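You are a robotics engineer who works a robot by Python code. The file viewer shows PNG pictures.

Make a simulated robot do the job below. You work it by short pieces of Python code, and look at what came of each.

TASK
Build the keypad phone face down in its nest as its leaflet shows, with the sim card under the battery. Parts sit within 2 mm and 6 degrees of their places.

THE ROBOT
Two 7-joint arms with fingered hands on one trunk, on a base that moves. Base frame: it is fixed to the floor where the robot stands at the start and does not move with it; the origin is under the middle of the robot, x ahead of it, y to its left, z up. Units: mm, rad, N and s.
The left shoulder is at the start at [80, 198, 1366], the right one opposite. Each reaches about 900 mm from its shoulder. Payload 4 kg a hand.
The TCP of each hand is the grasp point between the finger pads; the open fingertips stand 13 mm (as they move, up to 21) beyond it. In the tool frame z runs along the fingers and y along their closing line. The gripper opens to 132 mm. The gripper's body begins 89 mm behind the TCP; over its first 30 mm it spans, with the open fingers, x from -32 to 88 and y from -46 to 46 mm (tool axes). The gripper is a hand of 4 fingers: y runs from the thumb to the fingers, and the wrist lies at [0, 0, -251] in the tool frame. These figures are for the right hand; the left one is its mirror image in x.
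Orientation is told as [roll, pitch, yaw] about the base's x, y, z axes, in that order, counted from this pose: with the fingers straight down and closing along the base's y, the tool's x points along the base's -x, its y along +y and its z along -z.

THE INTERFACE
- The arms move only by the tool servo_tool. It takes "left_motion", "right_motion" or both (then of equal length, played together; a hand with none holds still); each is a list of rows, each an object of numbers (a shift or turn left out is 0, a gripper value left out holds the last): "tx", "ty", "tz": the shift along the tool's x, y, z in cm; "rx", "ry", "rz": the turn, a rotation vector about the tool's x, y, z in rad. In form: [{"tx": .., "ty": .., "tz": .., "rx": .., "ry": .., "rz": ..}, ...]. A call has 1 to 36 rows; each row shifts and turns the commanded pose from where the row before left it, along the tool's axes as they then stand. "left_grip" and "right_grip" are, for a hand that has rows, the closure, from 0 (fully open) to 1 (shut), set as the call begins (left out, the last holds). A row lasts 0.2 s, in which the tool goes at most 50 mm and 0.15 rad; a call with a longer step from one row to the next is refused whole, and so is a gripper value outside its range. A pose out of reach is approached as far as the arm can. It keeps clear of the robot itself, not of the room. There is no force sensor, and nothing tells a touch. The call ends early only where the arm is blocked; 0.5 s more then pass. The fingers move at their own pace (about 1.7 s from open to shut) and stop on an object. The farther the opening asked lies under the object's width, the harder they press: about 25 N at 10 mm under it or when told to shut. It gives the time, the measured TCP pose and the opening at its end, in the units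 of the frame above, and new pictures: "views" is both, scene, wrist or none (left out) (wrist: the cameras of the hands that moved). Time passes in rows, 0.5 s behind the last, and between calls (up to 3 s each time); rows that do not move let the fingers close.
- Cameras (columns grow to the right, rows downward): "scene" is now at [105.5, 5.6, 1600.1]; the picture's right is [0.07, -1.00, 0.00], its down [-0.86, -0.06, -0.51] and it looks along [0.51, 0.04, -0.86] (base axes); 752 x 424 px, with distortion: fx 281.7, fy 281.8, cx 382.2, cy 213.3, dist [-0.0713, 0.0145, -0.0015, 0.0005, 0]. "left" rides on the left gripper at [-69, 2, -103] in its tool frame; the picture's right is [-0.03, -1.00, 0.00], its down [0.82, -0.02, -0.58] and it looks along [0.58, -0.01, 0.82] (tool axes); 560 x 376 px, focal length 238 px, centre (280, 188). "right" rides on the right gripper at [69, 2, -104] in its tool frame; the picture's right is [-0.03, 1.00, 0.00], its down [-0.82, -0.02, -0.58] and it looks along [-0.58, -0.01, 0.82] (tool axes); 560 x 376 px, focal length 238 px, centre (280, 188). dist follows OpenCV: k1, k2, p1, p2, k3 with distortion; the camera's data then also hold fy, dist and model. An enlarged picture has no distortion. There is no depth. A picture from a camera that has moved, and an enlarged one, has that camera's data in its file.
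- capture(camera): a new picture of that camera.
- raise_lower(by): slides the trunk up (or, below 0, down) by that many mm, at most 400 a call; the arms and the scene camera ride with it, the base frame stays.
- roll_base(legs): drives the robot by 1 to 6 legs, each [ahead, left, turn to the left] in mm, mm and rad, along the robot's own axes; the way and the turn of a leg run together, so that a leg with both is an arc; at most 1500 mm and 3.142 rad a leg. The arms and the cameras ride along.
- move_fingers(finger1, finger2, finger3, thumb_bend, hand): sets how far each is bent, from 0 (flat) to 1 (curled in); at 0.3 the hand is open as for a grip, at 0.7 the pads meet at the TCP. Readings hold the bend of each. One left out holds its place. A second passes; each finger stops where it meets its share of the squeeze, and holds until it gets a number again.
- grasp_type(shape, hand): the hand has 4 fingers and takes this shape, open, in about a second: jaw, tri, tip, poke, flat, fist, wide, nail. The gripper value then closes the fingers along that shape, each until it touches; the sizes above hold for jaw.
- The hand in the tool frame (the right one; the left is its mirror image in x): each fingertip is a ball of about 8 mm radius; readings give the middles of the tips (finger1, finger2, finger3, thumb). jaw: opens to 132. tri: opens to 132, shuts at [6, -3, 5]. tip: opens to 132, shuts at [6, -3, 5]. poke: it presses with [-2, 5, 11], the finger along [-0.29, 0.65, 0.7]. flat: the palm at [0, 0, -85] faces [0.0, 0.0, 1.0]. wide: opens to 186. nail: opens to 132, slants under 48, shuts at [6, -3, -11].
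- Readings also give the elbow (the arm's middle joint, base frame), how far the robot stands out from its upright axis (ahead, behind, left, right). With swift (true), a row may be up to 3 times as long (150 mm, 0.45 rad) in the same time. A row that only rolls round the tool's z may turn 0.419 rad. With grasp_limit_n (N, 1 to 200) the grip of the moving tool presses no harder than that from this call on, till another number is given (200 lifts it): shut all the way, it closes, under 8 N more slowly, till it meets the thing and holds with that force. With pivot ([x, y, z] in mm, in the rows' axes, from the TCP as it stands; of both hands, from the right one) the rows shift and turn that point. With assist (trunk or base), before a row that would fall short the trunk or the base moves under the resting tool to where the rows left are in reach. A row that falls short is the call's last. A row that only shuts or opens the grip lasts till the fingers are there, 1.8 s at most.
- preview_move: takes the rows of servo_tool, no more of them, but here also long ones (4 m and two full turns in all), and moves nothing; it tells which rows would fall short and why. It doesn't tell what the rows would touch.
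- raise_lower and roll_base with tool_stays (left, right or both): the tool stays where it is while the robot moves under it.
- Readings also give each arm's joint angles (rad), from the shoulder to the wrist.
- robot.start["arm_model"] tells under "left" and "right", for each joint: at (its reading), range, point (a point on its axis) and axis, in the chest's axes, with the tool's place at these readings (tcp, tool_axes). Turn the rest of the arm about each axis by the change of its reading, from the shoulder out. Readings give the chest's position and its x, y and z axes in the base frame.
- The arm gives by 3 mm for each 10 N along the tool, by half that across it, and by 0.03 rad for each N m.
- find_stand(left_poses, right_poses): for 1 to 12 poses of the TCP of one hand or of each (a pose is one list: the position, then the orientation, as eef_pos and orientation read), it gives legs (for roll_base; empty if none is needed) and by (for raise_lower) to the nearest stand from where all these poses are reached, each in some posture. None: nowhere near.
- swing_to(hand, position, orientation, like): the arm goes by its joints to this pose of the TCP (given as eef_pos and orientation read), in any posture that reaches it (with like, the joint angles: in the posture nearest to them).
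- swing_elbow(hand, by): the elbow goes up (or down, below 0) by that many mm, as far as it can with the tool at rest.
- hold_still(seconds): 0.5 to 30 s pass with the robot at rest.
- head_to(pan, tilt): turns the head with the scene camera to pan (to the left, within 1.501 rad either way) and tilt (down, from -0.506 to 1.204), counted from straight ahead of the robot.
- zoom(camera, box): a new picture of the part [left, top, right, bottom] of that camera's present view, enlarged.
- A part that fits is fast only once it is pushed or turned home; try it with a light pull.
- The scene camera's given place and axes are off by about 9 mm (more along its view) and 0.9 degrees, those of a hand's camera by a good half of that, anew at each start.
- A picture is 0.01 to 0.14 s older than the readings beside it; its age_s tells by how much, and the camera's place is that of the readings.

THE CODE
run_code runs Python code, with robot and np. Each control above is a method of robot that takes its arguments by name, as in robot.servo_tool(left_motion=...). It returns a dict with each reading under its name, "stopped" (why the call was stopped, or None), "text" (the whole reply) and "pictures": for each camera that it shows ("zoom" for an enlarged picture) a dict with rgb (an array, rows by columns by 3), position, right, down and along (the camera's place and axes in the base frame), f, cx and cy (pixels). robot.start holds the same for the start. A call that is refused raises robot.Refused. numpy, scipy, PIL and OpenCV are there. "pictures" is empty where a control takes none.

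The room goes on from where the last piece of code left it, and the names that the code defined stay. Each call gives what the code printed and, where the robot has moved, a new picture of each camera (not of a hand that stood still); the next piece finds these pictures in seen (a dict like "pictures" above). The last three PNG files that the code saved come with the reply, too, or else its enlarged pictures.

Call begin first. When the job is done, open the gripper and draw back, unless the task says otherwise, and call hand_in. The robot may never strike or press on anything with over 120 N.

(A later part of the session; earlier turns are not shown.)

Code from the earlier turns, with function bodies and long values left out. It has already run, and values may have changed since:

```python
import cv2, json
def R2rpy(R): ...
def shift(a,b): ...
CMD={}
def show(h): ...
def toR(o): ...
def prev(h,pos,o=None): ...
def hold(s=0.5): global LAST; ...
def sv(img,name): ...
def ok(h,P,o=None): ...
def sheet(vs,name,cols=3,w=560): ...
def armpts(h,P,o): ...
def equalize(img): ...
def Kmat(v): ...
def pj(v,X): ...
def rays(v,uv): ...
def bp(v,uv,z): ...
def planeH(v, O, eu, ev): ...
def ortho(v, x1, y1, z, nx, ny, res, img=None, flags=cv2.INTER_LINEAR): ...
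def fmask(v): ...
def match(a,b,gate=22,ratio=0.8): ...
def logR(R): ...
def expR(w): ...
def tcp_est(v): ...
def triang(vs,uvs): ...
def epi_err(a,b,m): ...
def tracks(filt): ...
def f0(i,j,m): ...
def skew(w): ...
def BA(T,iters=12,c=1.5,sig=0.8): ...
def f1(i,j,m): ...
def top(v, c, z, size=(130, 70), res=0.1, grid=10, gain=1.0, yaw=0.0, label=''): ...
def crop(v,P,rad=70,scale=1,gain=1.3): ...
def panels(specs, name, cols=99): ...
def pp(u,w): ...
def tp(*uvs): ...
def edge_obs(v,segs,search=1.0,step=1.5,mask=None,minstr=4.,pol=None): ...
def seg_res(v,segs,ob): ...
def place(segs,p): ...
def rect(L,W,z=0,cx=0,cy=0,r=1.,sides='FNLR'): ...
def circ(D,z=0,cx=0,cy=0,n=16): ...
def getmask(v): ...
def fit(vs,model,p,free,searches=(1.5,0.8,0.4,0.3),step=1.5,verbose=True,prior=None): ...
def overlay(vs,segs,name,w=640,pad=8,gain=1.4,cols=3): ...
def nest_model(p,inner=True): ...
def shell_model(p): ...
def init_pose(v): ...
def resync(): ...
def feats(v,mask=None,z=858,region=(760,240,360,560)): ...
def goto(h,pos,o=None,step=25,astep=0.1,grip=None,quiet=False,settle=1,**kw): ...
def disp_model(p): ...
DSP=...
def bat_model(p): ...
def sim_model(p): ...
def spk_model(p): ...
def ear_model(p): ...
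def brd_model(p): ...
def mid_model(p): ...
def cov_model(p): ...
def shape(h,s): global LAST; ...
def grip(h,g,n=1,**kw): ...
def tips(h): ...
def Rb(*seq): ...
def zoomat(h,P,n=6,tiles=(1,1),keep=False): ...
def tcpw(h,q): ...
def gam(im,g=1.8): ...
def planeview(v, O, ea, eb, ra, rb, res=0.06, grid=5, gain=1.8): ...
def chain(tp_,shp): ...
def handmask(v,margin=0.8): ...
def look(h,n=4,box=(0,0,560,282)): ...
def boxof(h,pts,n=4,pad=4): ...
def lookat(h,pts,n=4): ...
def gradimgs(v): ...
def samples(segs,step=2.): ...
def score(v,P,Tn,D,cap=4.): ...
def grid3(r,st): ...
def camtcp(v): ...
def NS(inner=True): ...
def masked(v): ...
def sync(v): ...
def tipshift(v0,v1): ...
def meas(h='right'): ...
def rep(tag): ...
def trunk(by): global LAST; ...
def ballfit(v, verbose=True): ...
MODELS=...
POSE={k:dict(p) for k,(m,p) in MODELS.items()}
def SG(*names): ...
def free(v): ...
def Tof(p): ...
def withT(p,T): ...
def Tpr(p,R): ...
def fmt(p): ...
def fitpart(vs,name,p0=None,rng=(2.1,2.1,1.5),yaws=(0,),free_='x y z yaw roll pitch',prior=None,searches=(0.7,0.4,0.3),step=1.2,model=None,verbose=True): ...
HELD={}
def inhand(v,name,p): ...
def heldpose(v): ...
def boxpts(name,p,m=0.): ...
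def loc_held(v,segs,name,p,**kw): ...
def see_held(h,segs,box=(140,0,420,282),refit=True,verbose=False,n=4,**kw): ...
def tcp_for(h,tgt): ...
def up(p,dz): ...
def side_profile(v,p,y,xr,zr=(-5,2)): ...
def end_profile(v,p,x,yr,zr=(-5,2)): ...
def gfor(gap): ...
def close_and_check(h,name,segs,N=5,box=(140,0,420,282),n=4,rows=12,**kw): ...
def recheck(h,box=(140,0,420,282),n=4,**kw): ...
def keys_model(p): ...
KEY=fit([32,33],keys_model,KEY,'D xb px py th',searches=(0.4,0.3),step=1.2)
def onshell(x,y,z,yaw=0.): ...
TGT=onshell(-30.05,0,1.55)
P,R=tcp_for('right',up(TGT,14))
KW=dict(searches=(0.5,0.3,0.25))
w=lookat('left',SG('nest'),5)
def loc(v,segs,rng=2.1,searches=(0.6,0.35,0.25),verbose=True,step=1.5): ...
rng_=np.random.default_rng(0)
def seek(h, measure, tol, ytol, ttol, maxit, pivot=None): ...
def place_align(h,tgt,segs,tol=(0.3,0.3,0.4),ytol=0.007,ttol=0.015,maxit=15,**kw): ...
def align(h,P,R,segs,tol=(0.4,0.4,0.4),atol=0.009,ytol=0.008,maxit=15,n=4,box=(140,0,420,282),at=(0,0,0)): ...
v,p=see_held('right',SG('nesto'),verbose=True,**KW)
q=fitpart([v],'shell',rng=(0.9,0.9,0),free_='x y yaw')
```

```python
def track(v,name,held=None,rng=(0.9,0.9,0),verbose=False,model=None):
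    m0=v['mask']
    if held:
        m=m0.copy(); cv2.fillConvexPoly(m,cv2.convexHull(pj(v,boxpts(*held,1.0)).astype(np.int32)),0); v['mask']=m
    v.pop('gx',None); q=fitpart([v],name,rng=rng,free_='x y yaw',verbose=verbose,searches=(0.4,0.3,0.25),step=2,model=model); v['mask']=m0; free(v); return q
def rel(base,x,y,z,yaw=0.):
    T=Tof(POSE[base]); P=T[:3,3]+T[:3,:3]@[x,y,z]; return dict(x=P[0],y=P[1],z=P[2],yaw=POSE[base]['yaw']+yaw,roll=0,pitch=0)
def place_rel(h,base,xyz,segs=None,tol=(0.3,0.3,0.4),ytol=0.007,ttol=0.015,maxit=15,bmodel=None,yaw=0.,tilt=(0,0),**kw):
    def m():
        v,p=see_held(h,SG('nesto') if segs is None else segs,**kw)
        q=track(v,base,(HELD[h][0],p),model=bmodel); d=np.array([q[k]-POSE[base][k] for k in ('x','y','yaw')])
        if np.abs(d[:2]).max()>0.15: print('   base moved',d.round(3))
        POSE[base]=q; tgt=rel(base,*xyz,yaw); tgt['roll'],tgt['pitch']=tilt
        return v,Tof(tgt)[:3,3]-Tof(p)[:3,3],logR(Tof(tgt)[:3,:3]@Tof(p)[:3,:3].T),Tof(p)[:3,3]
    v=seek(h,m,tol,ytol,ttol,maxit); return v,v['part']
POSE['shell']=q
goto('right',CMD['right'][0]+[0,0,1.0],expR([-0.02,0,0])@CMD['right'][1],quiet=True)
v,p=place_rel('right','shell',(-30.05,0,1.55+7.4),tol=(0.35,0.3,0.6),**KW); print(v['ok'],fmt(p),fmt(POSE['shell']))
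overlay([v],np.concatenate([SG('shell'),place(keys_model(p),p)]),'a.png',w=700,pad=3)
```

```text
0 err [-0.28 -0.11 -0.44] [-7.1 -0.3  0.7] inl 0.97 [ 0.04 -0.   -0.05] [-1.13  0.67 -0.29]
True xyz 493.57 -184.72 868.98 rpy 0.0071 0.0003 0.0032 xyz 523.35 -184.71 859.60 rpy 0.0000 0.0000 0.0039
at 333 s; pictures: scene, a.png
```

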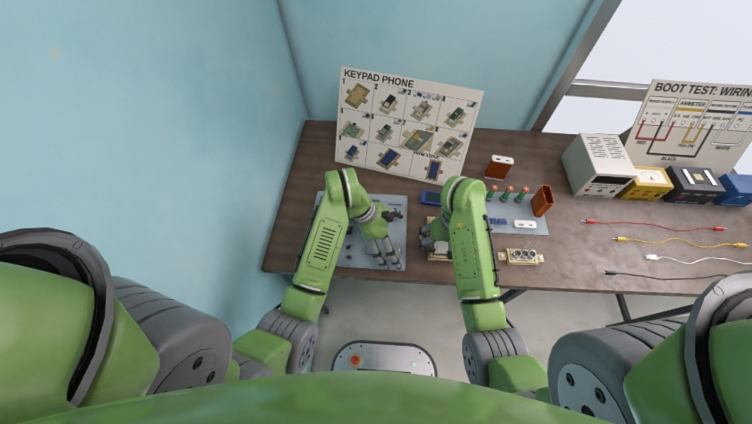

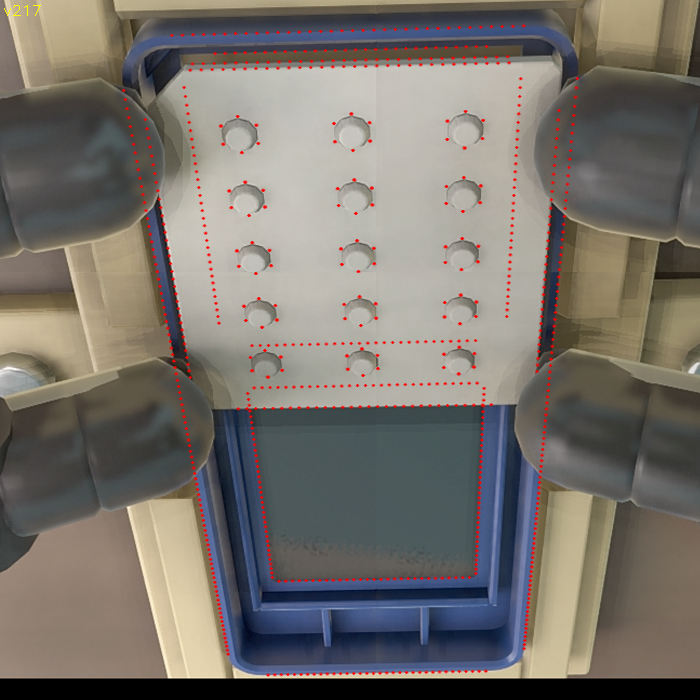

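```python
grip('right',gfor(43.6+7),n=5); hold(); show('right')
v=look('right',4,(140,0,420,282)); loc(v,SG('nesto'))
p=fitpart([v],'keys',dict(KEY,**rel('shell',-30.05,0,1.55)),rng=(1.5,1.5,1.5),**KW); print(fmt(p),'| target',fmt(rel('shell',-30.05,0,1.55)))
w=lookat('left',SG('nest'),5); sv(gam(w['img'][::-1,::-1],1.3),'b.png')
overlay([v],place(keys_model(p),p),'a.png',w=800,pad=12)
```

```text
right [ 494.6 -184.4  866.4] [ 0.002 -0.001  0.006] w 41.6 | read-cmd [ 0.5 -2.7  0.3] [ 0.002 -0.    -0.005]
right 218 TCP [ 494.13 -184.02  866.34] [0.0014, -0.002, 0.0065] vs cmd [ 0.02 -2.3   0.25] n 278 med 0.025 inl 0.96 drot [-0.5 -0.4 -0.7]
{'x': 493.89, 'y': -184.76, 'z': 861.06, 'yaw': 0.0026, 'roll': -0.0015, 'pitch': -0.0045} n 291 med 0.026 inl 0.82
xyz 493.89 -184.76 861.06 rpy -0.0015 -0.0045 0.0026 | target xyz 493.30 -184.83 861.15 rpy 0.0000 0.0000 0.0039
at 335 s; pictures: scene, right, b.png, a.png
```

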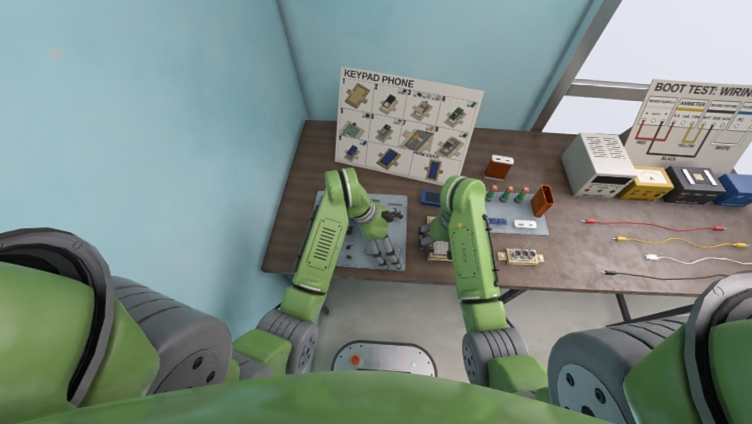

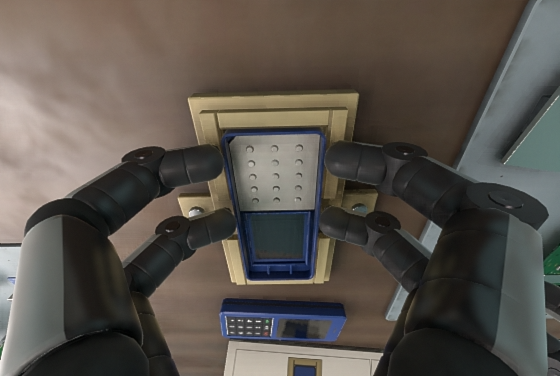

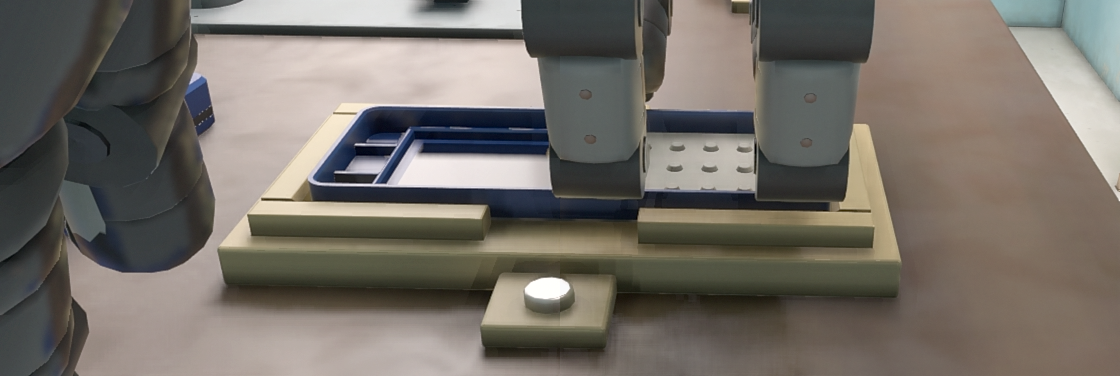

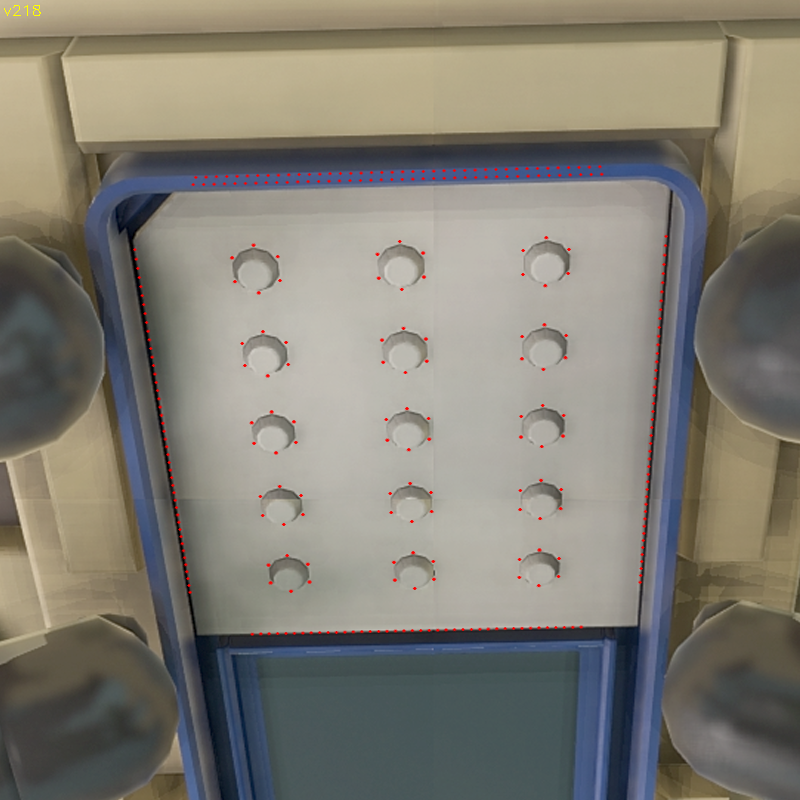

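```python
POSE['keys']=p; HELD.pop('right',None)
goto('right',CMD['right'][0]+[0,0,35],step=6,quiet=True)
goto('left',[490,110,930],Rb(('z',1.57),('x',-0.35)))
def disp_model(p): return rect(p['L'],p['W'],0,r=1)+rect(p['Lf'],p['Wf'],0,p['xf'],sides='FLR')+(rect(p['L'],p['W'],-2.75,r=1,sides=p['bot']) if p.get('bot') else [])
DSP.update(bot='N',roll=0,pitch=0); DSP=fit([32,33],disp_model,DSP,'x y z yaw',searches=(0.4,0.3)); MODELS['disp']=(disp_model,DSP); POSE['disp']=dict(DSP)
grip('right',gfor(36+5.5))
Tk=Tof(DSP); P=Tk[:3,3]+Tk[:3,:3]@[0,0,-1.5-1.7]; o=[0,0,DSP['yaw']]
goto('right',P+[0,0,40],o); goto('right',P+[0,0,9],o,step=8); hold()
segs=SG('disp','board','nesto')
v=align('right',P+[0,0,9],o,segs,tol=(0.8,0.8,0.9),box=(0,0,560,282),n=2)
if v['ok']: v=align('right',P,o,segs,tol=(0.7,0.5,0.25),atol=0.008,box=(0,94,420,282))
overlay([v],SG('disp'),'a.png',w=800,pad=20); show('right')
```

```text
left [486.6 109.4 929. ] [-0.002  0.353  1.567] w 131.9 | read-cmd [-3.4 -0.6 -1. ] [-0.003 -0.002 -0.002]
{'x': 468.8, 'y': -48.14, 'z': 863.1, 'yaw': -0.1729} n 272 med 0.044 inl 0.72
right [470.5 -51.4 899.2] [ 0.     0.003 -0.171] w 32.8 | read-cmd [ 1.7 -3.3 -0.7] [0.001 0.003 0.002]
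right [469.6 -51.  870.3] [ 0.     0.005 -0.171] w 32.8 | read-cmd [ 0.8 -2.9  1.4] [0.001 0.005 0.002]
  0 err [ 0.05  2.07 -0.52] [-2.4 -2.3  0. ] inl 0.70
  1 err [ 0.26 -1.    0.39] [6.9 6.6 0.2] inl 0.71
  2 err [-0.94 -0.05  0.38] [-1.1  5.   0.7] inl 0.73
  3 err [-0.83  0.31  0.57] [-1.6  4.9  0.4] inl 0.72
  4 err [-0.57 -0.05  0.28] [-0.3 -4.4  0.3] inl 0.72
  0 err [-0.59 -0.05 -8.66] [ 0.1 -4.3 -0.1] inl 0.96
  1 err [0.51 0.2  0.91] [-0.2  2.2 -0.5] inl 0.96
  2 err [-0.31 -0.58 -0.65] [-0.4  2.9 -0.7] inl 0.96
  3 err [-0.2   0.1  -0.14] [-0.9  2.5 -0.9] inl 0.94
right [469.  -49.3 860.3] [ 0.    -0.001 -0.171] w 32.8 | read-cmd [ 0.9 -2.8 -0.1] [ 0.001 -0.002  0.002]
at 351 s; pictures: scene, right, left, a.png
```

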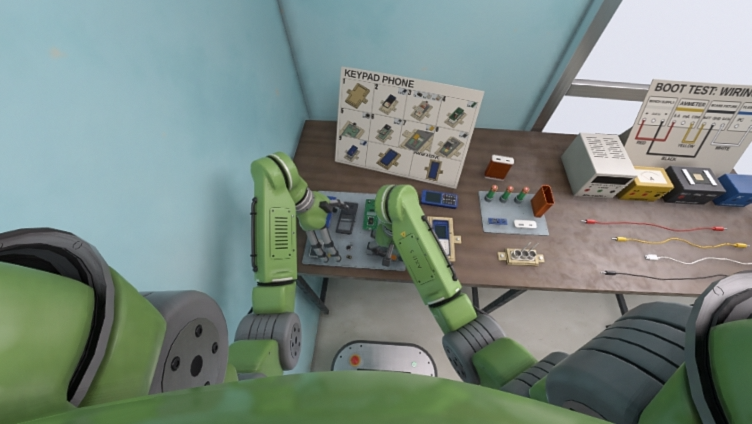

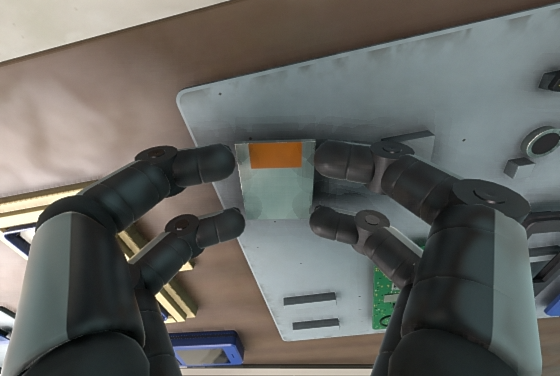

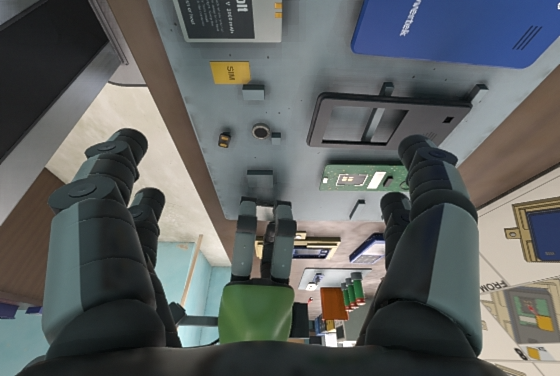

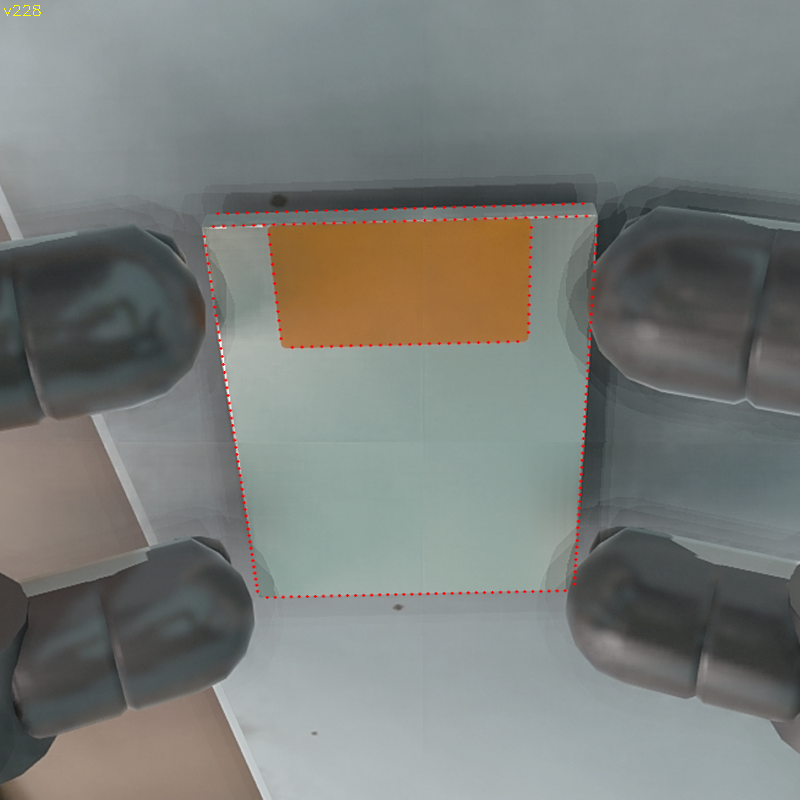

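```python
v,p=close_and_check('right','disp',SG('board','nesto'),box=(0,94,420,282),**KW)
goto('right',CMD['right'][0]+[0,0,4],step=2,quiet=True); hold(); v,p=recheck('right',box=(140,94,420,282),**KW)
if abs(HELD['right'][1][2,3]+3.2)<0.9:
    goto('right',CMD['right'][0]+[0,0,26],step=5,quiet=True); hold(); v,p=recheck('right',box=(140,94,420,282),**KW)
    TGT=rel('shell',19.5,0,2.8)
    P,R=tcp_for('right',up(TGT,28)); goto('right',P,R,step=7,astep=0.03); hold(); v,p=recheck('right',box=(140,94,420,282),**KW)
    goto('left',[543,-45,905],Rb(('z',1.57),('x',-0.45)))
    P,R=tcp_for('right',up(TGT,13)); goto('right',P,R,step=5); hold()
    v,p=place_rel('right','shell',(19.5,0,2.8+12),tol=(0.7,0.7,0.9),maxit=6,**KW)
    w=lookat('left',SG('nest'),5); loc(w,SG('nesto'))
    overlay([v,w],place(disp_model(p),p),'a.png',w=800,pad=12)
```

```text
right [469.  -49.3 860.3] [ 0.    -0.001 -0.171] w 28.7 | read-cmd [ 0.9 -2.8 -0.1] [ 0.001 -0.002  0.002]
[[18.0, 21.8, -9.5], [-18.7, 21.7, -10.7], [-18.6, -23.1, -10.2], [18.1, -22.8, -11.0]]
right 229 TCP [468.9  -47.31 860.19] [0.002, -0.0015, -0.1712] vs cmd [ 0.82 -0.8  -0.2 ] n 33 med 0.014 inl 0.97 drot [0.2 0.3 0.2]
{'x': 468.4, 'y': -47.94, 'z': 863.68, 'yaw': -0.1811, 'roll': 0.0129, 'pitch': 0.01} n 147 med 0.017 inl 0.97
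was xyz 468.80 -48.14 863.10 rpy 0.0000 0.0000 -0.1729
  in hand [ 0.38 -0.7  -3.49] [ 10.9  11.4 -10. ]
{'x': 468.74, 'y': -49.7, 'z': 867.84, 'yaw': -0.1821, 'roll': 0.0115, 'pitch': 0.0102} n 145 med 0.018 inl 0.97
  in hand [ 0.37 -0.7  -3.47] [10.5 11.5 -9.9]
{'x': 468.28, 'y': -48.53, 'z': 894.17, 'yaw': -0.179, 'roll': -0.0013, 'pitch': 0.002} n 145 med 0.02 inl 0.97
  in hand [ 0.38 -0.49 -3.66] [-1.6  2.6 -8. ]
right [ 544.4 -184.   885.7] [ 0.006 -0.001  0.007] w 29.1 | read-cmd [ 1.2  0.1 -1. ] [ 0.004  0.002 -0.005]
{'x': 543.42, 'y': -184.86, 'z': 889.27, 'yaw': -0.0022, 'roll': 0.0025, 'pitch': -0.0005} n 149 med 0.022 inl 0.98
  in hand [ 0.42 -0.53 -3.71] [-2.2  3.1 -9.7]
left [540.6 -45.7 904.1] [-0.001  0.455  1.567] w 131.9 | read-cmd [-2.4 -0.7 -0.9] [-0.005 -0.001 -0.003]
right [ 543.6 -185.7  871.4] [ 0.006 -0.003  0.007] w 28.9 | read-cmd [ 0.3 -1.6 -0.3] [ 0.004  0.    -0.007]
   base moved [-0.223 -0.039 -0.001]
  0 err [ 0.68  1.54 -1.23] [-4.9 -3.5  3.9] inl 0.97 [ 0.15  0.05 -0.25] [2.14 3.27 1.3 ]
  1 err [ 0.73 -0.13  0.65] [ 5.1  8.7 -2.8] inl 0.86 [-0.13 -0.07  0.21] [-2.26 -3.09 -1.71]
  2 err [-1.01 -0.07  0.21] [-2.8 -2.7 -3.2] inl 0.97 [0. 0. 0.] [-0.18 -0.12  0.15]
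  3 err [-0.02  0.85  0.24] [-2.8 -1.8 -3. ] inl 0.96 [-0.01 -0.01  0.02] [ 0.02 -0.12 -0.2 ]
  4 err [-0.35  0.91  0.07] [ 3.7 -0.4  4.3] inl 0.96 [-0.07  0.02  0.12] [ 2.08 -1.81  1.63]
  5 err [ 0.8   1.27 -0.28] [3.9 6.9 5.7] inl 0.86 [ 0.02 -0.02 -0.04] [-1.69  0.75 -1.49]
  not converged
left 239 TCP [541.29 -45.06 904.67] [-0.0012, 0.4532, 1.5668] vs cmd [-1.71 -0.06 -0.33] n 297 med 0.044 inl 0.74 drot [ 2.  -0.3  0.3]
at 373 s; pictures: scene, right, left, a.png
```

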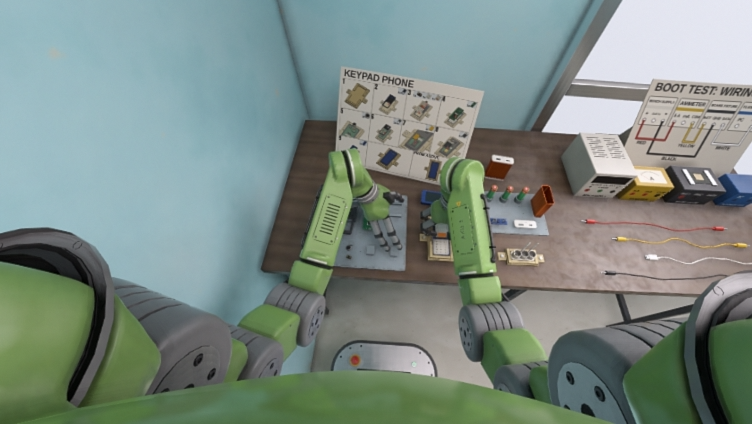

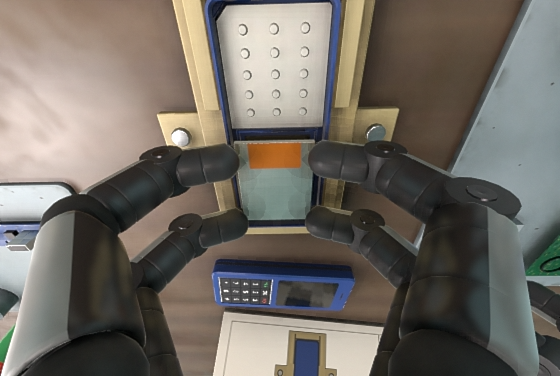

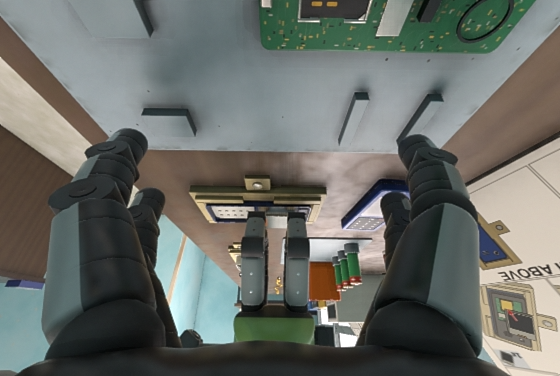

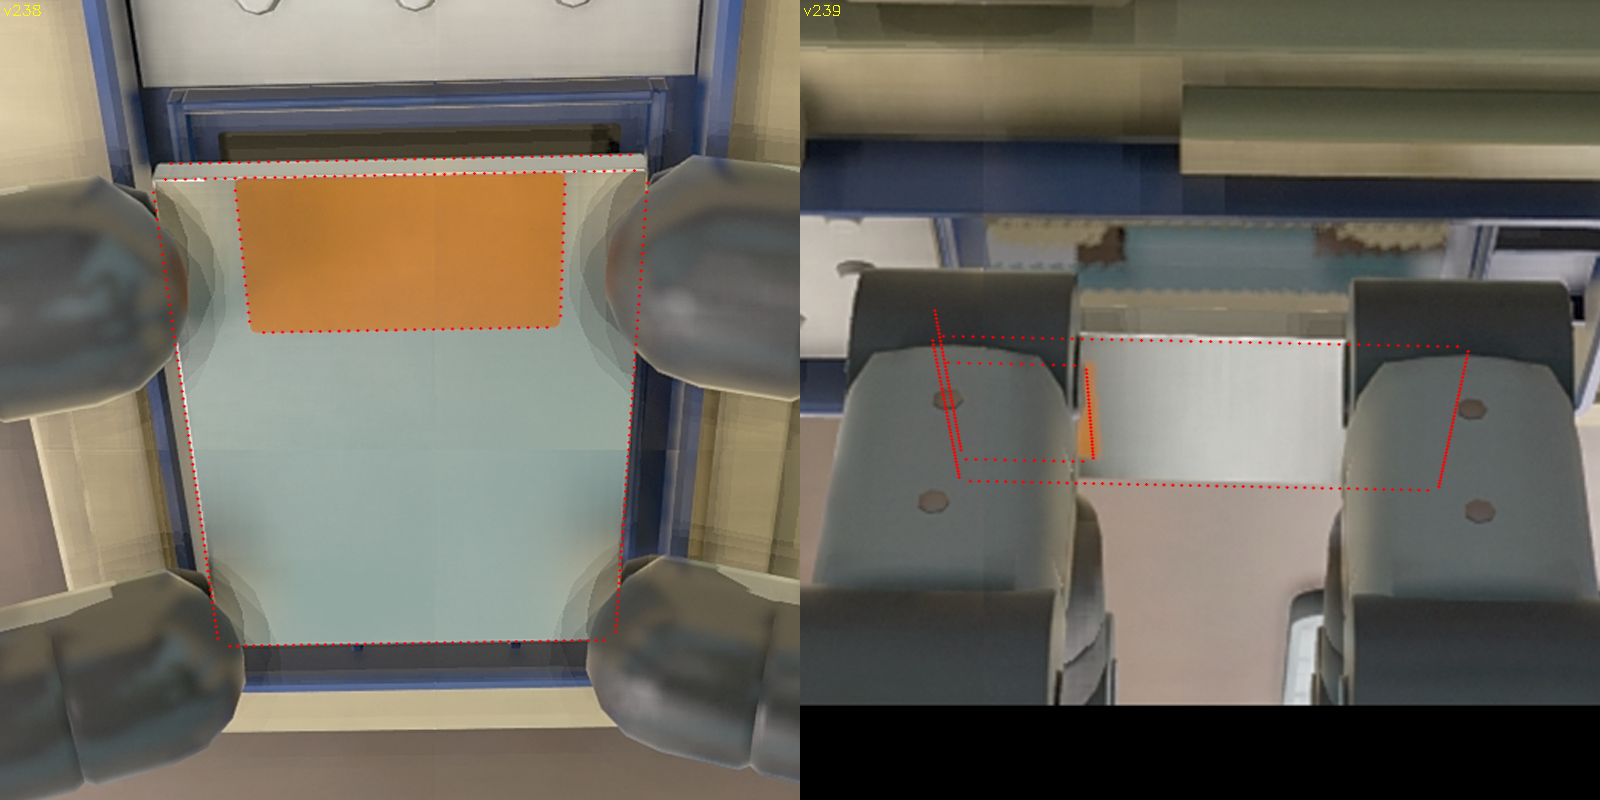

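```python
def disp_side(p): return disp_model(p)
p2=fit([v,w],disp_model,p,'x y z yaw roll pitch L W Wf xf',searches=(0.7,0.4,0.3),step=0.8,prior=dict(L=0.15,W=0.15,Wf=0.15,xf=0.15)); print(fmt(p)); print(fmt(p2))
overlay([v,w],place(disp_model(p2),p2),'a.png',w=700,pad=6)
```

```text
{'x': 542.18, 'y': -185.98, 'z': 874.18, 'yaw': -0.0025, 'roll': -0.0043, 'pitch': 0.0047, 'L': 46.5, 'W': 36.14, 'Wf': 23.97, 'xf': -16.68} n 254 med 0.013 inl 0.96
xyz 541.75 -185.96 874.68 rpy -0.0039 -0.0069 -0.0021
xyz 542.18 -185.98 874.18 rpy -0.0043 0.0047 -0.0025
at 373 s; pictures: a.png
```

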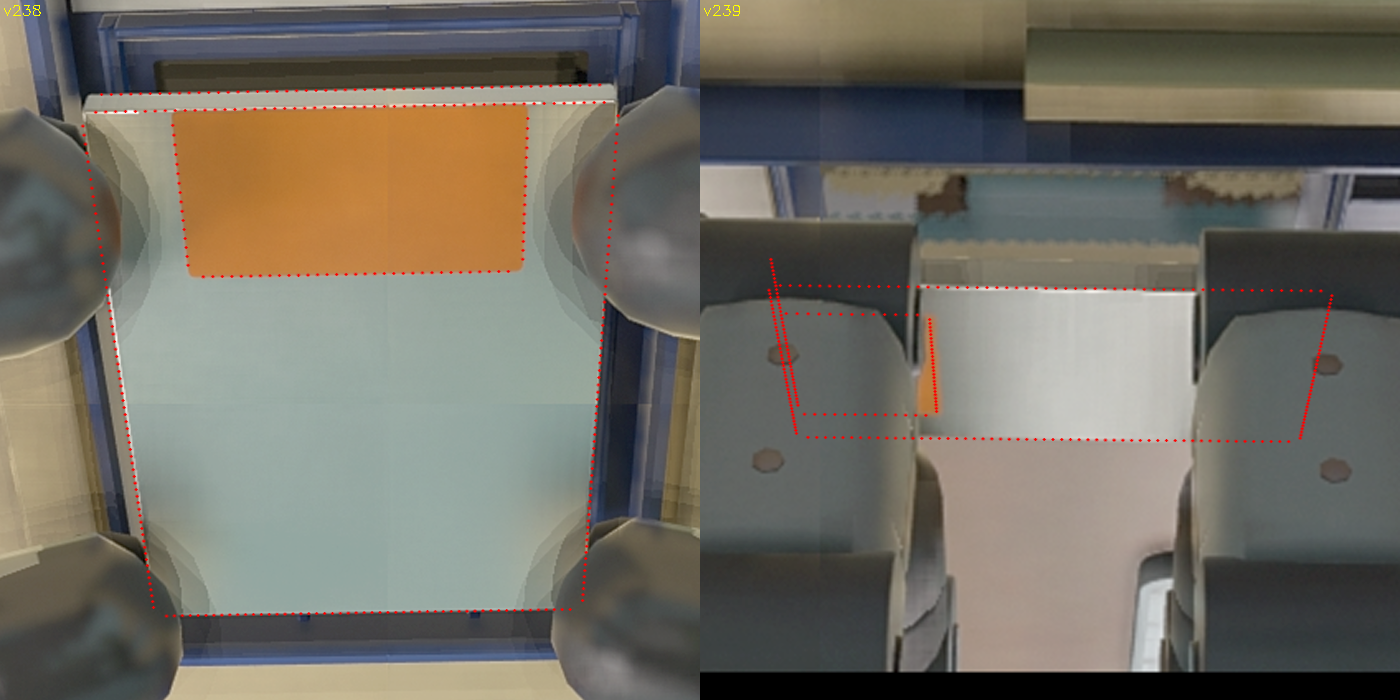

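```python
def shell_top(p): return rect(p['L'],p['W'],p['h'],r=6)+rect(p['Lw'],p['Ww'],0,p['xw'])
v,p=place_rel('right','shell',(19.5-0.25,0,9.7),tol=(0.28,0.28,0.5),maxit=20,bmodel=shell_top,**KW); print(v['ok'],fmt(p),'|',fmt(POSE['shell']))
w=lookat('left',SG('nest'),5); loc(w,SG('nesto'))
overlay([v,w],np.concatenate([place(disp_model(p),p),place(shell_top(POSE['shell']),POSE['shell'])]),'a.png',w=900,pad=2)
```

```text
0 err [ 0.55  1.27 -5.38] [3.9 6.9 5.7] inl 0.87 [ 0. -0. -0.] [-0.06  0.04 -0.07]
  1 err [-0.84 -0.97  0.5 ] [ -2.4 -11.9  -2.6] inl 0.82 [ 0.36 -0.08 -0.59] [-2.01  8.02 -0.83]
  2 err [-0.45  0.34  0.69] [-4.1  4.2 -3.3] inl 0.83 [-0.33  0.08  0.54] [ 1.21 -8.21  0.97]
  3 err [-0.47  0.3   0.78] [-4.1  4.  -3.4] inl 0.82 [ 0.  0. -0.] [0.09 0.09 0.02]
   base moved [-0.445  0.009  0.   ]
  4 err [-0.26 -0.34  0.08] [-4.4  3.9 -3.8] inl 0.86 [ 0.02  0.01 -0.04] [0.8  0.57 0.49]
   base moved [-0.949 -0.009 -0.   ]
  5 err [-1.45 -0.78  0.29] [ 2.  -2.5 -3.3] inl 0.82 [-0.01 -0.    0.02] [-0.22 -0.17 -0.25]
   base moved [-0.384  0.004  0.   ]
  6 err [-1.25 -0.55  0.01] [ 2.2 -2.9 -3. ] inl 0.86 [ 0. -0. -0.] [-0.31  0.   -0.19]
   base moved [-0.397 -0.003 -0.   ]
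  7 err [-0.49 -0.94 -0.19] [-17.5 -12.7   6.5] inl 0.85 [-0.01 -0.4   0.14] [19.89  8.83 -0.87]
   base moved [0.752 0.002 0.   ]
  8 err [-0.33 -0.28 -0.96] [-13.1  -8.2   1.4] inl 0.97 [ 0.02  0.   -0.04] [-0.23  0.6  -0.05]
   base moved [-0.442 -0.    -0.   ]
  9 err [-0.23 -0.42 -1.  ] [-6.7 -4.5  1.5] inl 0.86 [-0.02  0.1  -0.04] [-6.36 -3.71 -0.17]
   base moved [ 0.915  0.01  -0.   ]
  10 err [ 0.27 -0.16 -0.15] [2.4 2.2 1.7] inl 0.92 [ 0. -0.  0.] [-0.47  0.17 -0.19]
True xyz 541.07 -184.51 869.45 rpy -0.0024 -0.0022 0.0021 | xyz 522.10 -184.75 859.60 rpy 0.0000 0.0000 0.0038
left 251 TCP [541.31 -45.03 904.71] [-0.0012, 0.453, 1.5668] vs cmd [-1.69 -0.03 -0.29] n 297 med 0.044 inl 0.73 drot [ 2.2 -0.3  0.3]
at 382 s; pictures: scene, right, a.png
```

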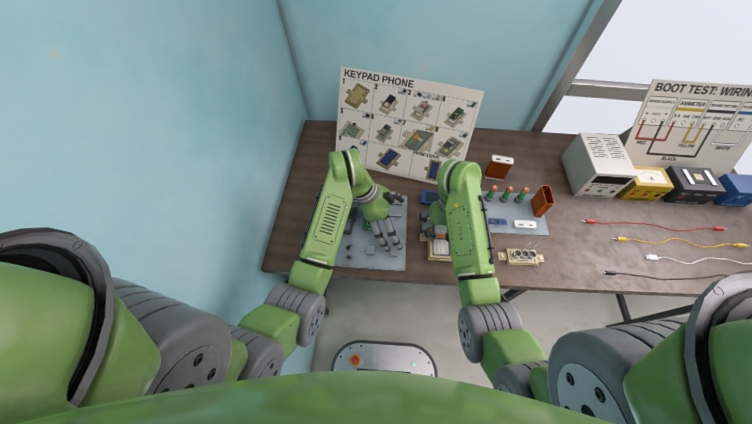

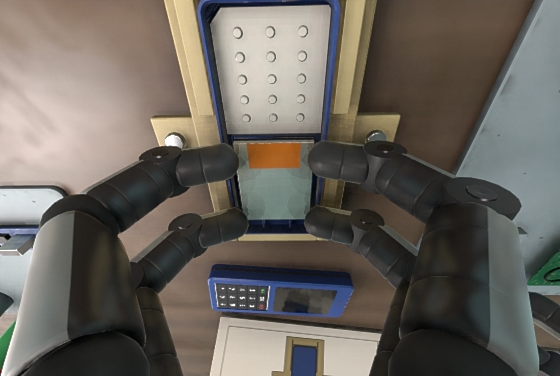

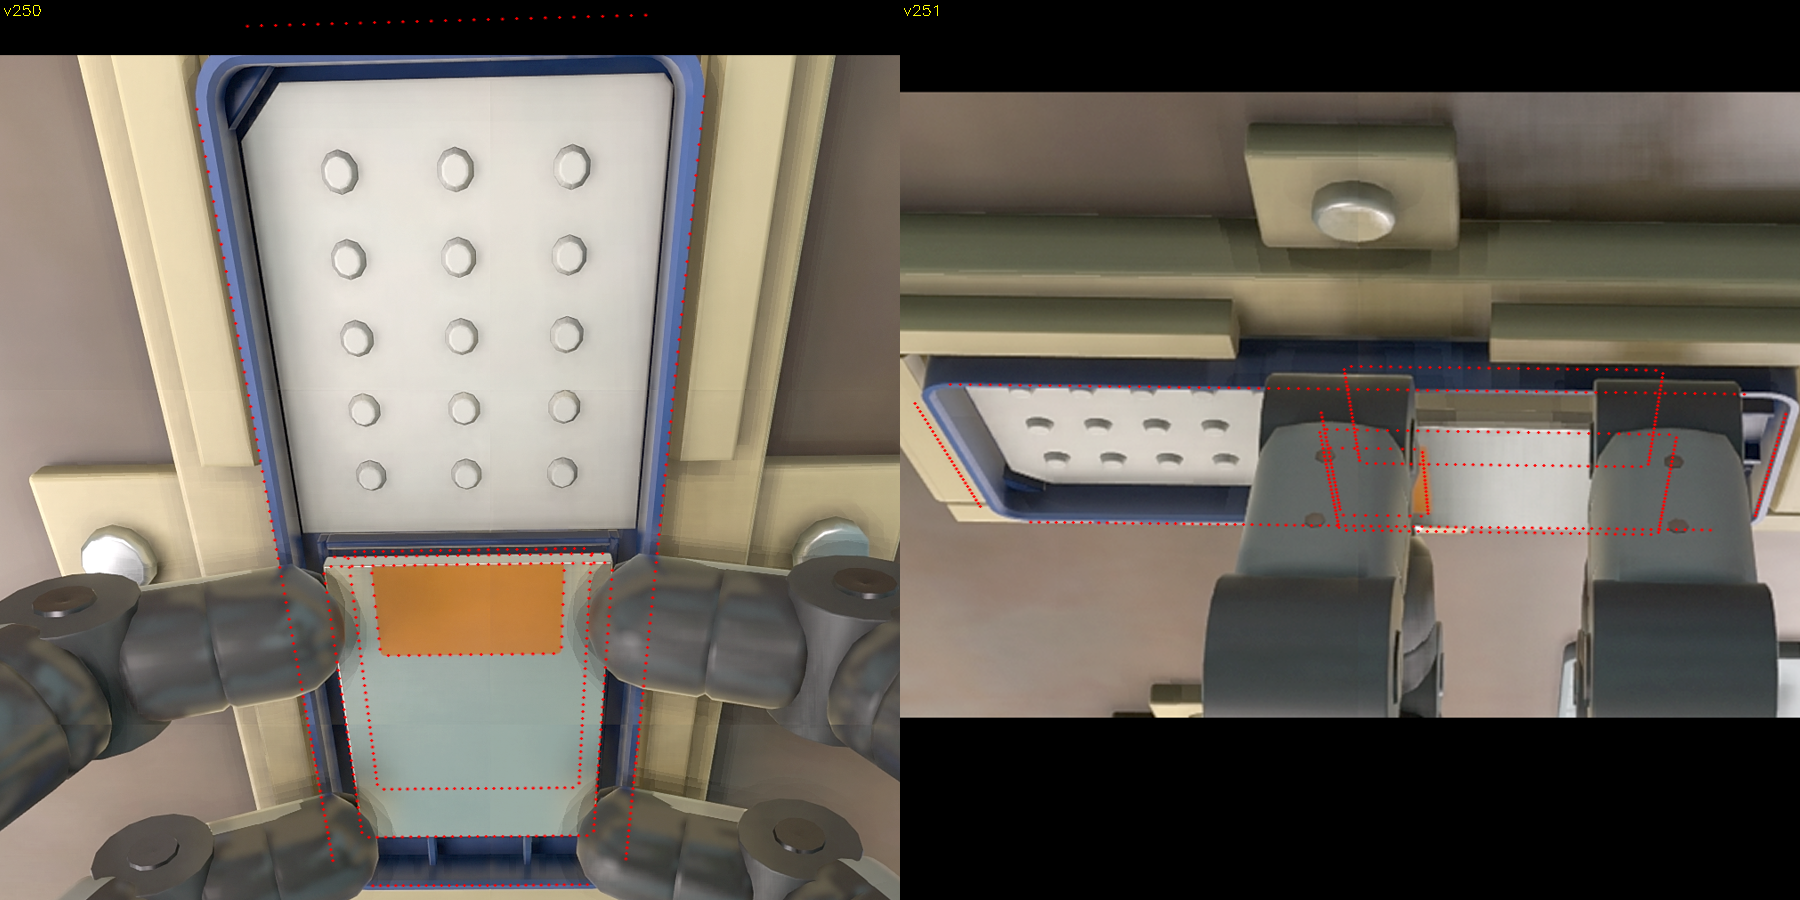

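```python
def maskout(v,name,p,m=1.0):
    mm=v['mask'].copy(); cv2.fillConvexPoly(mm,cv2.convexHull(pj(v,boxpts(name,p,m)).astype(np.int32)),0); return mm
def other(h): return 'left' if h=='right' else 'right'
def see2(h,base,bmodel,segs=None,box=(140,0,420,282),n=4,pmodel=None,free_='x y z yaw roll pitch',prior=None,both=True,pstep=1.0,**kw):
    name,T=HELD[h]; segs=SG('nesto') if segs is None else segs
    v=look(h,n,box); loc_held(v,segs,name,heldpose(v),verbose=False); p=heldpose(v)
    w=lookat(other(h),SG('nesto'),5); loc_held(w,segs,name,p,verbose=False)
    kw.setdefault('searches',(0.5,0.3,0.25))
    p=fitpart([v],name,p,rng=(0.6,0.6,0.6),verbose=False,model=pmodel,free_=free_,prior=prior,step=pstep,**kw)
    if both: p=fit([v,w],pmodel or MODELS[name][0],p,free_,searches=(0.5,0.3),step=pstep,verbose=False,prior=prior)
    T2=np.linalg.inv(Tpr(*camtcp(v)))@Tof(p); v['slip']=(T2[:3,3]-T[:3,3],logR(T[:3,:3].T@T2[:3,:3])); HELD[h]=(name,T2)
    ms=[u['mask'] for u in (v,w)]
    for u in (v,w): u['mask']=maskout(u,name,p); u.pop('gx',None)
    q=fitpart([v,w],base,rng=(0.6,0.6,0),free_='x y yaw',verbose=False,searches=(0.4,0.3,0.25),step=1.5,model=bmodel)
    for u,m in zip((v,w),ms): u['mask']=m; free(u)
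    d=np.array([q[k]-POSE[base][k] for k in ('x','y','yaw')])
    if np.abs(d[:2]).max()>0.15: print('   base moved',d.round(3))
    POSE[base]=q; v['part']=p; v['w']=w; return v,p
def place2(h,base,xyz,bmodel,tol=(0.3,0.3,0.4),ytol=0.007,ttol=0.015,maxit=15,yaw=0.,tilt=(0,0),**kw):
    def m():
        v,p=see2(h,base,bmodel,**kw); tgt=rel(base,*xyz,yaw); tgt['roll'],tgt['pitch']=tilt
        return v,Tof(tgt)[:3,3]-Tof(p)[:3,3],logR(Tof(tgt)[:3,:3]@Tof(p)[:3,:3].T),Tof(p)[:3,3]
    v=seek(h,m,tol,ytol,ttol,maxit); print(v['ok'],fmt(v['part']),'| base',fmt(POSE[base])); return v,v['part']
def shell_rim(p): return rect(p['L'],p['W'],p['h'],r=6)+rect(109.7,45.7,p['h'],r=6)*0
def show2(v,base,bmodel,name='a.png',w=900,pad=2):
    p=v['part']; overlay([v,v['w']],np.concatenate([place(MODELS[HELD[v['h']][0]][0](p),p),place(bmodel(POSE[base]),POSE[base])]),name,w=w,pad=pad)
POSE['shell']['x']=523.3
for k in ('L','W'): POSE['disp'][k]={'L':46.05,'W':36.07}[k]
v,p=see2('right','shell',shell_rim); print(fmt(p),'|',fmt(POSE['shell']),'| target',fmt(rel('shell',19.5,0,9.4)))
show2(v,'shell',shell_rim)
```

```text
xyz 541.41 -184.53 868.93 rpy -0.0027 -0.0058 0.0023 | xyz 523.37 -184.74 859.60 rpy 0.0000 0.0000 0.0038 | target xyz 542.87 -184.66 869.00 rpy 0.0000 0.0000 0.0038
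at 382 s; pictures: a.png
```

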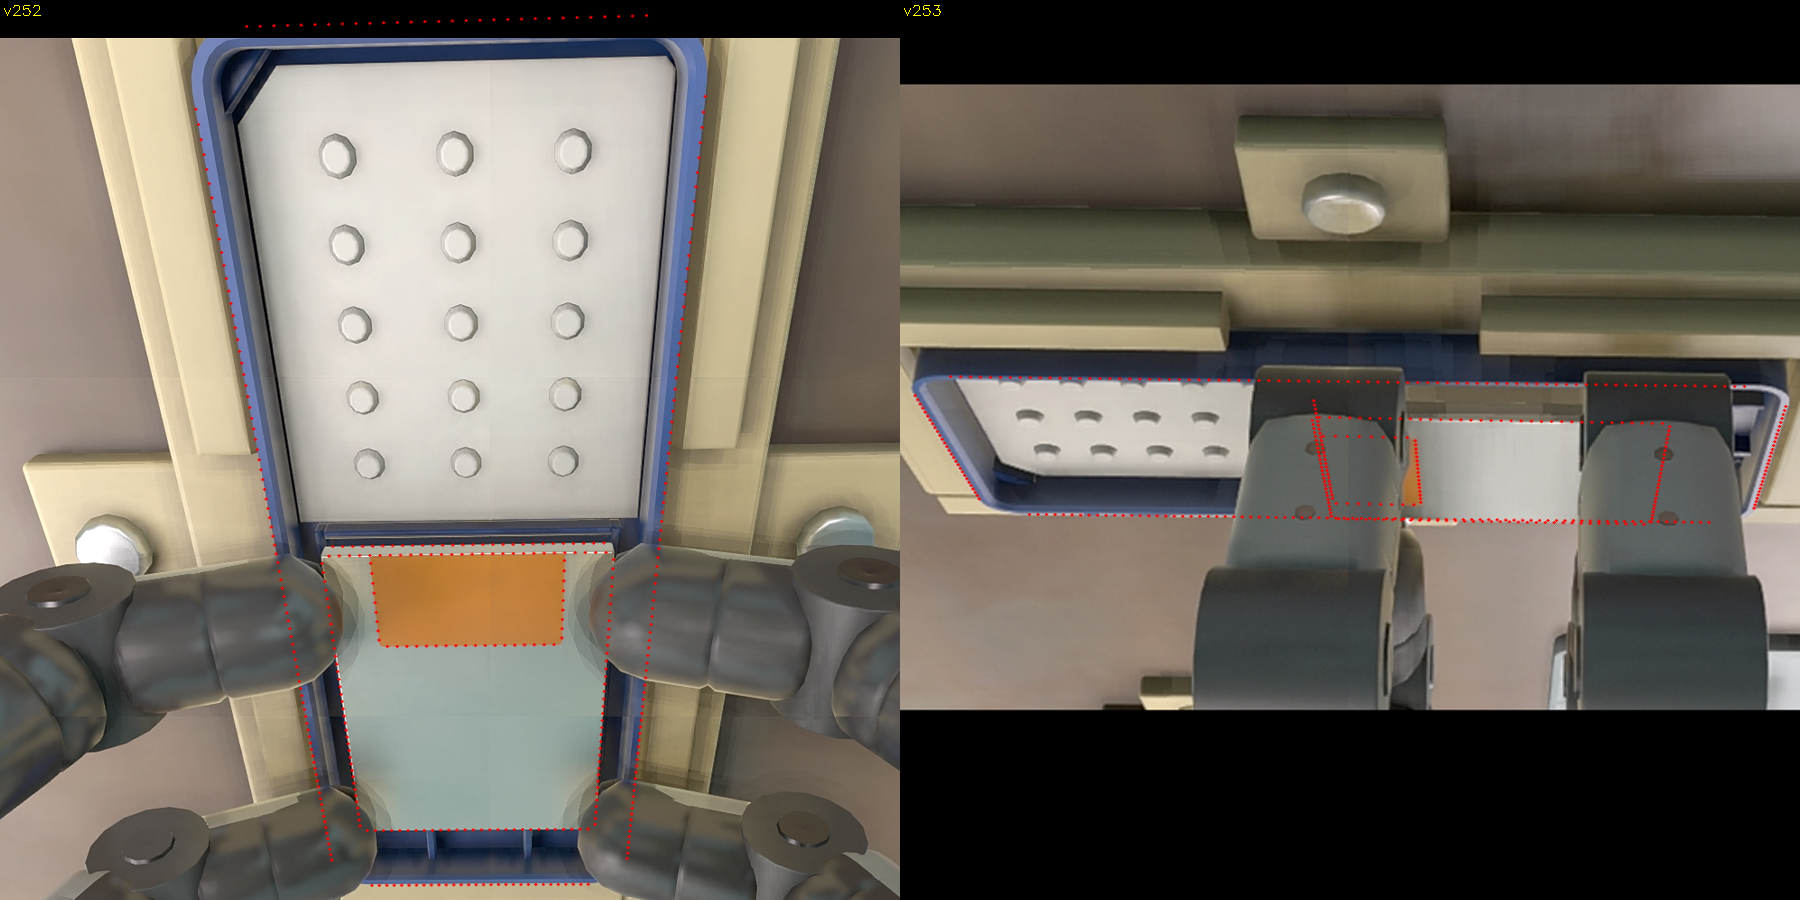

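```python
v,p=place2('right','shell',(19.5,0,9.35),shell_rim,tol=(0.28,0.28,0.5),maxit=20)
show2(v,'shell',shell_rim,w=800)
```

```text
0 err [ 1.46 -0.14  0.01] [2.8 5.8 1.5] inl 0.92 [ 0.  0. -0.] [-0.1   0.01 -0.03]
   base moved [-0.26  -0.004  0.   ]
  1 err [-0.34  0.44  0.56] [-5.1  5.   1.8] inl 0.82 [ 0.01 -0.   -0.01] [-1.38 -0.66 -0.3 ]
   base moved [-0.527 -0.019  0.   ]
  2 err [ 1.36  0.79 -1.49] [-10.4 -22.1   0.5] inl 0.86 [ 0.7   0.22 -1.2 ] [ 4.58 19.07  1.51]
   base moved [ 0.433  0.416 -0.003]
  3 err [-1.23 -0.15  1.1 ] [ 6.  19.4 -2. ] inl 0.98 [-0.73 -0.23  1.22] [ -1.16 -18.56  -0.33]
   base moved [0.252 0.053 0.002]
  4 err [ 0.72 -0.91  0.54] [20.  17.2 -0.2] inl 0.85 [-0.    0.34  0.01] [-14.23  -7.3   -0.26]
   base moved [-0.256  0.019  0.   ]
  5 err [-0.94  0.29  0.04] [-4.3 -2.9 -1.3] inl 0.83 [ 0.02  0.02 -0.04] [ 1.59 -0.29  0.58]
  6 err [-0.97  0.33  0.1 ] [-3.2 -2.8 -1. ] inl 0.83 [ 0. -0. -0.] [-0.88 -0.09 -0.29]
   base moved [ 0.252 -0.    -0.   ]
  7 err [ 0.37 -0.4  -0.15] [-2.8 -2.3 -1. ] inl 0.82 [-0.02  0.    0.04] [-0.23 -0.19 -0.12]
  8 err [-0.55  0.07  0.21] [ 3.5  1.1 -1.1] inl 0.82 [ 0.03  0.01 -0.05] [-1.83  0.16 -0.12]
  9 err [-0.53  0.27 -0.29] [ 2.2  2.7 -1. ] inl 0.84 [-0.03 -0.    0.05] [ 1.32 -0.48  0.26]
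   base moved [-0.264  0.001  0.   ]
  10 err [-0.8   0.26 -0.26] [ 2.3  2.8 -1. ] inl 0.83 [-0.  0.  0.] [-0.08 -0.09 -0.03]
  11 err [-0.8   0.26 -0.26] [ 2.2  2.8 -1. ] inl 0.83 [-0. -0.  0.] [0.12 0.01 0.04]
  12 err [ 0.16  0.54 -0.55] [ 2.7  1.8 -0.4] inl 0.84 [ 0.02 -0.01 -0.02] [-1.15  0.4  -0.66]
   base moved [-0.488 -0.003  0.   ]
  13 err [0.13 0.74 0.12] [ 1.6  2.6 -0.9] inl 0.85 [-0.02 -0.    0.04] [ 1.03 -0.11  0.58]
  14 err [ 0.3  -0.15  0.87] [ 2.2  3.4 -1.1] inl 0.86 [-0.03  0.01  0.05] [-0.3  -0.27  0.02]
   base moved [ 0.762 -0.002 -0.   ]
  15 err [0.65 0.02 0.61] [ 2.3  3.2 -0.8] inl 0.81 [ 0.01  0.   -0.01] [-0.04 -0.05 -0.18]
  16 err [0.64 0.06 0.62] [ 0.6  2.3 -0.8] inl 0.82 [-0.01 -0.03  0.01] [ 1.63  0.94 -0.02]
   base moved [-0.248 -0.003 -0.   ]
  17 err [-0.46 -0.84 -0.77] [ 0.8  1.8 -0.5] inl 0.84 [ 0.04 -0.   -0.06] [-0.37 -0.01 -0.25]
   base moved [ 0.241  0.004 -0.   ]
  18 err [-0.24 -0.66 -0.05] [ 2.2  1.  -0.4] inl 0.84 [ 0.03  0.   -0.04] [-1.06  0.6  -0.29]
   base moved [-0.246 -0.006 -0.   ]
  19 err [-0.45 -0.56 -0.51] [-7.8  0.7 -0.4] inl 0.84 [-0.04 -0.    0.07] [ 0.57 -0.79  0.12]
  not converged
False xyz 542.96 -183.67 869.46 rpy 0.0078 -0.0007 0.0032 | base xyz 523.01 -184.29 859.60 rpy 0.0000 0.0000 0.0028
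at 400 s; pictures: scene, a.png
```

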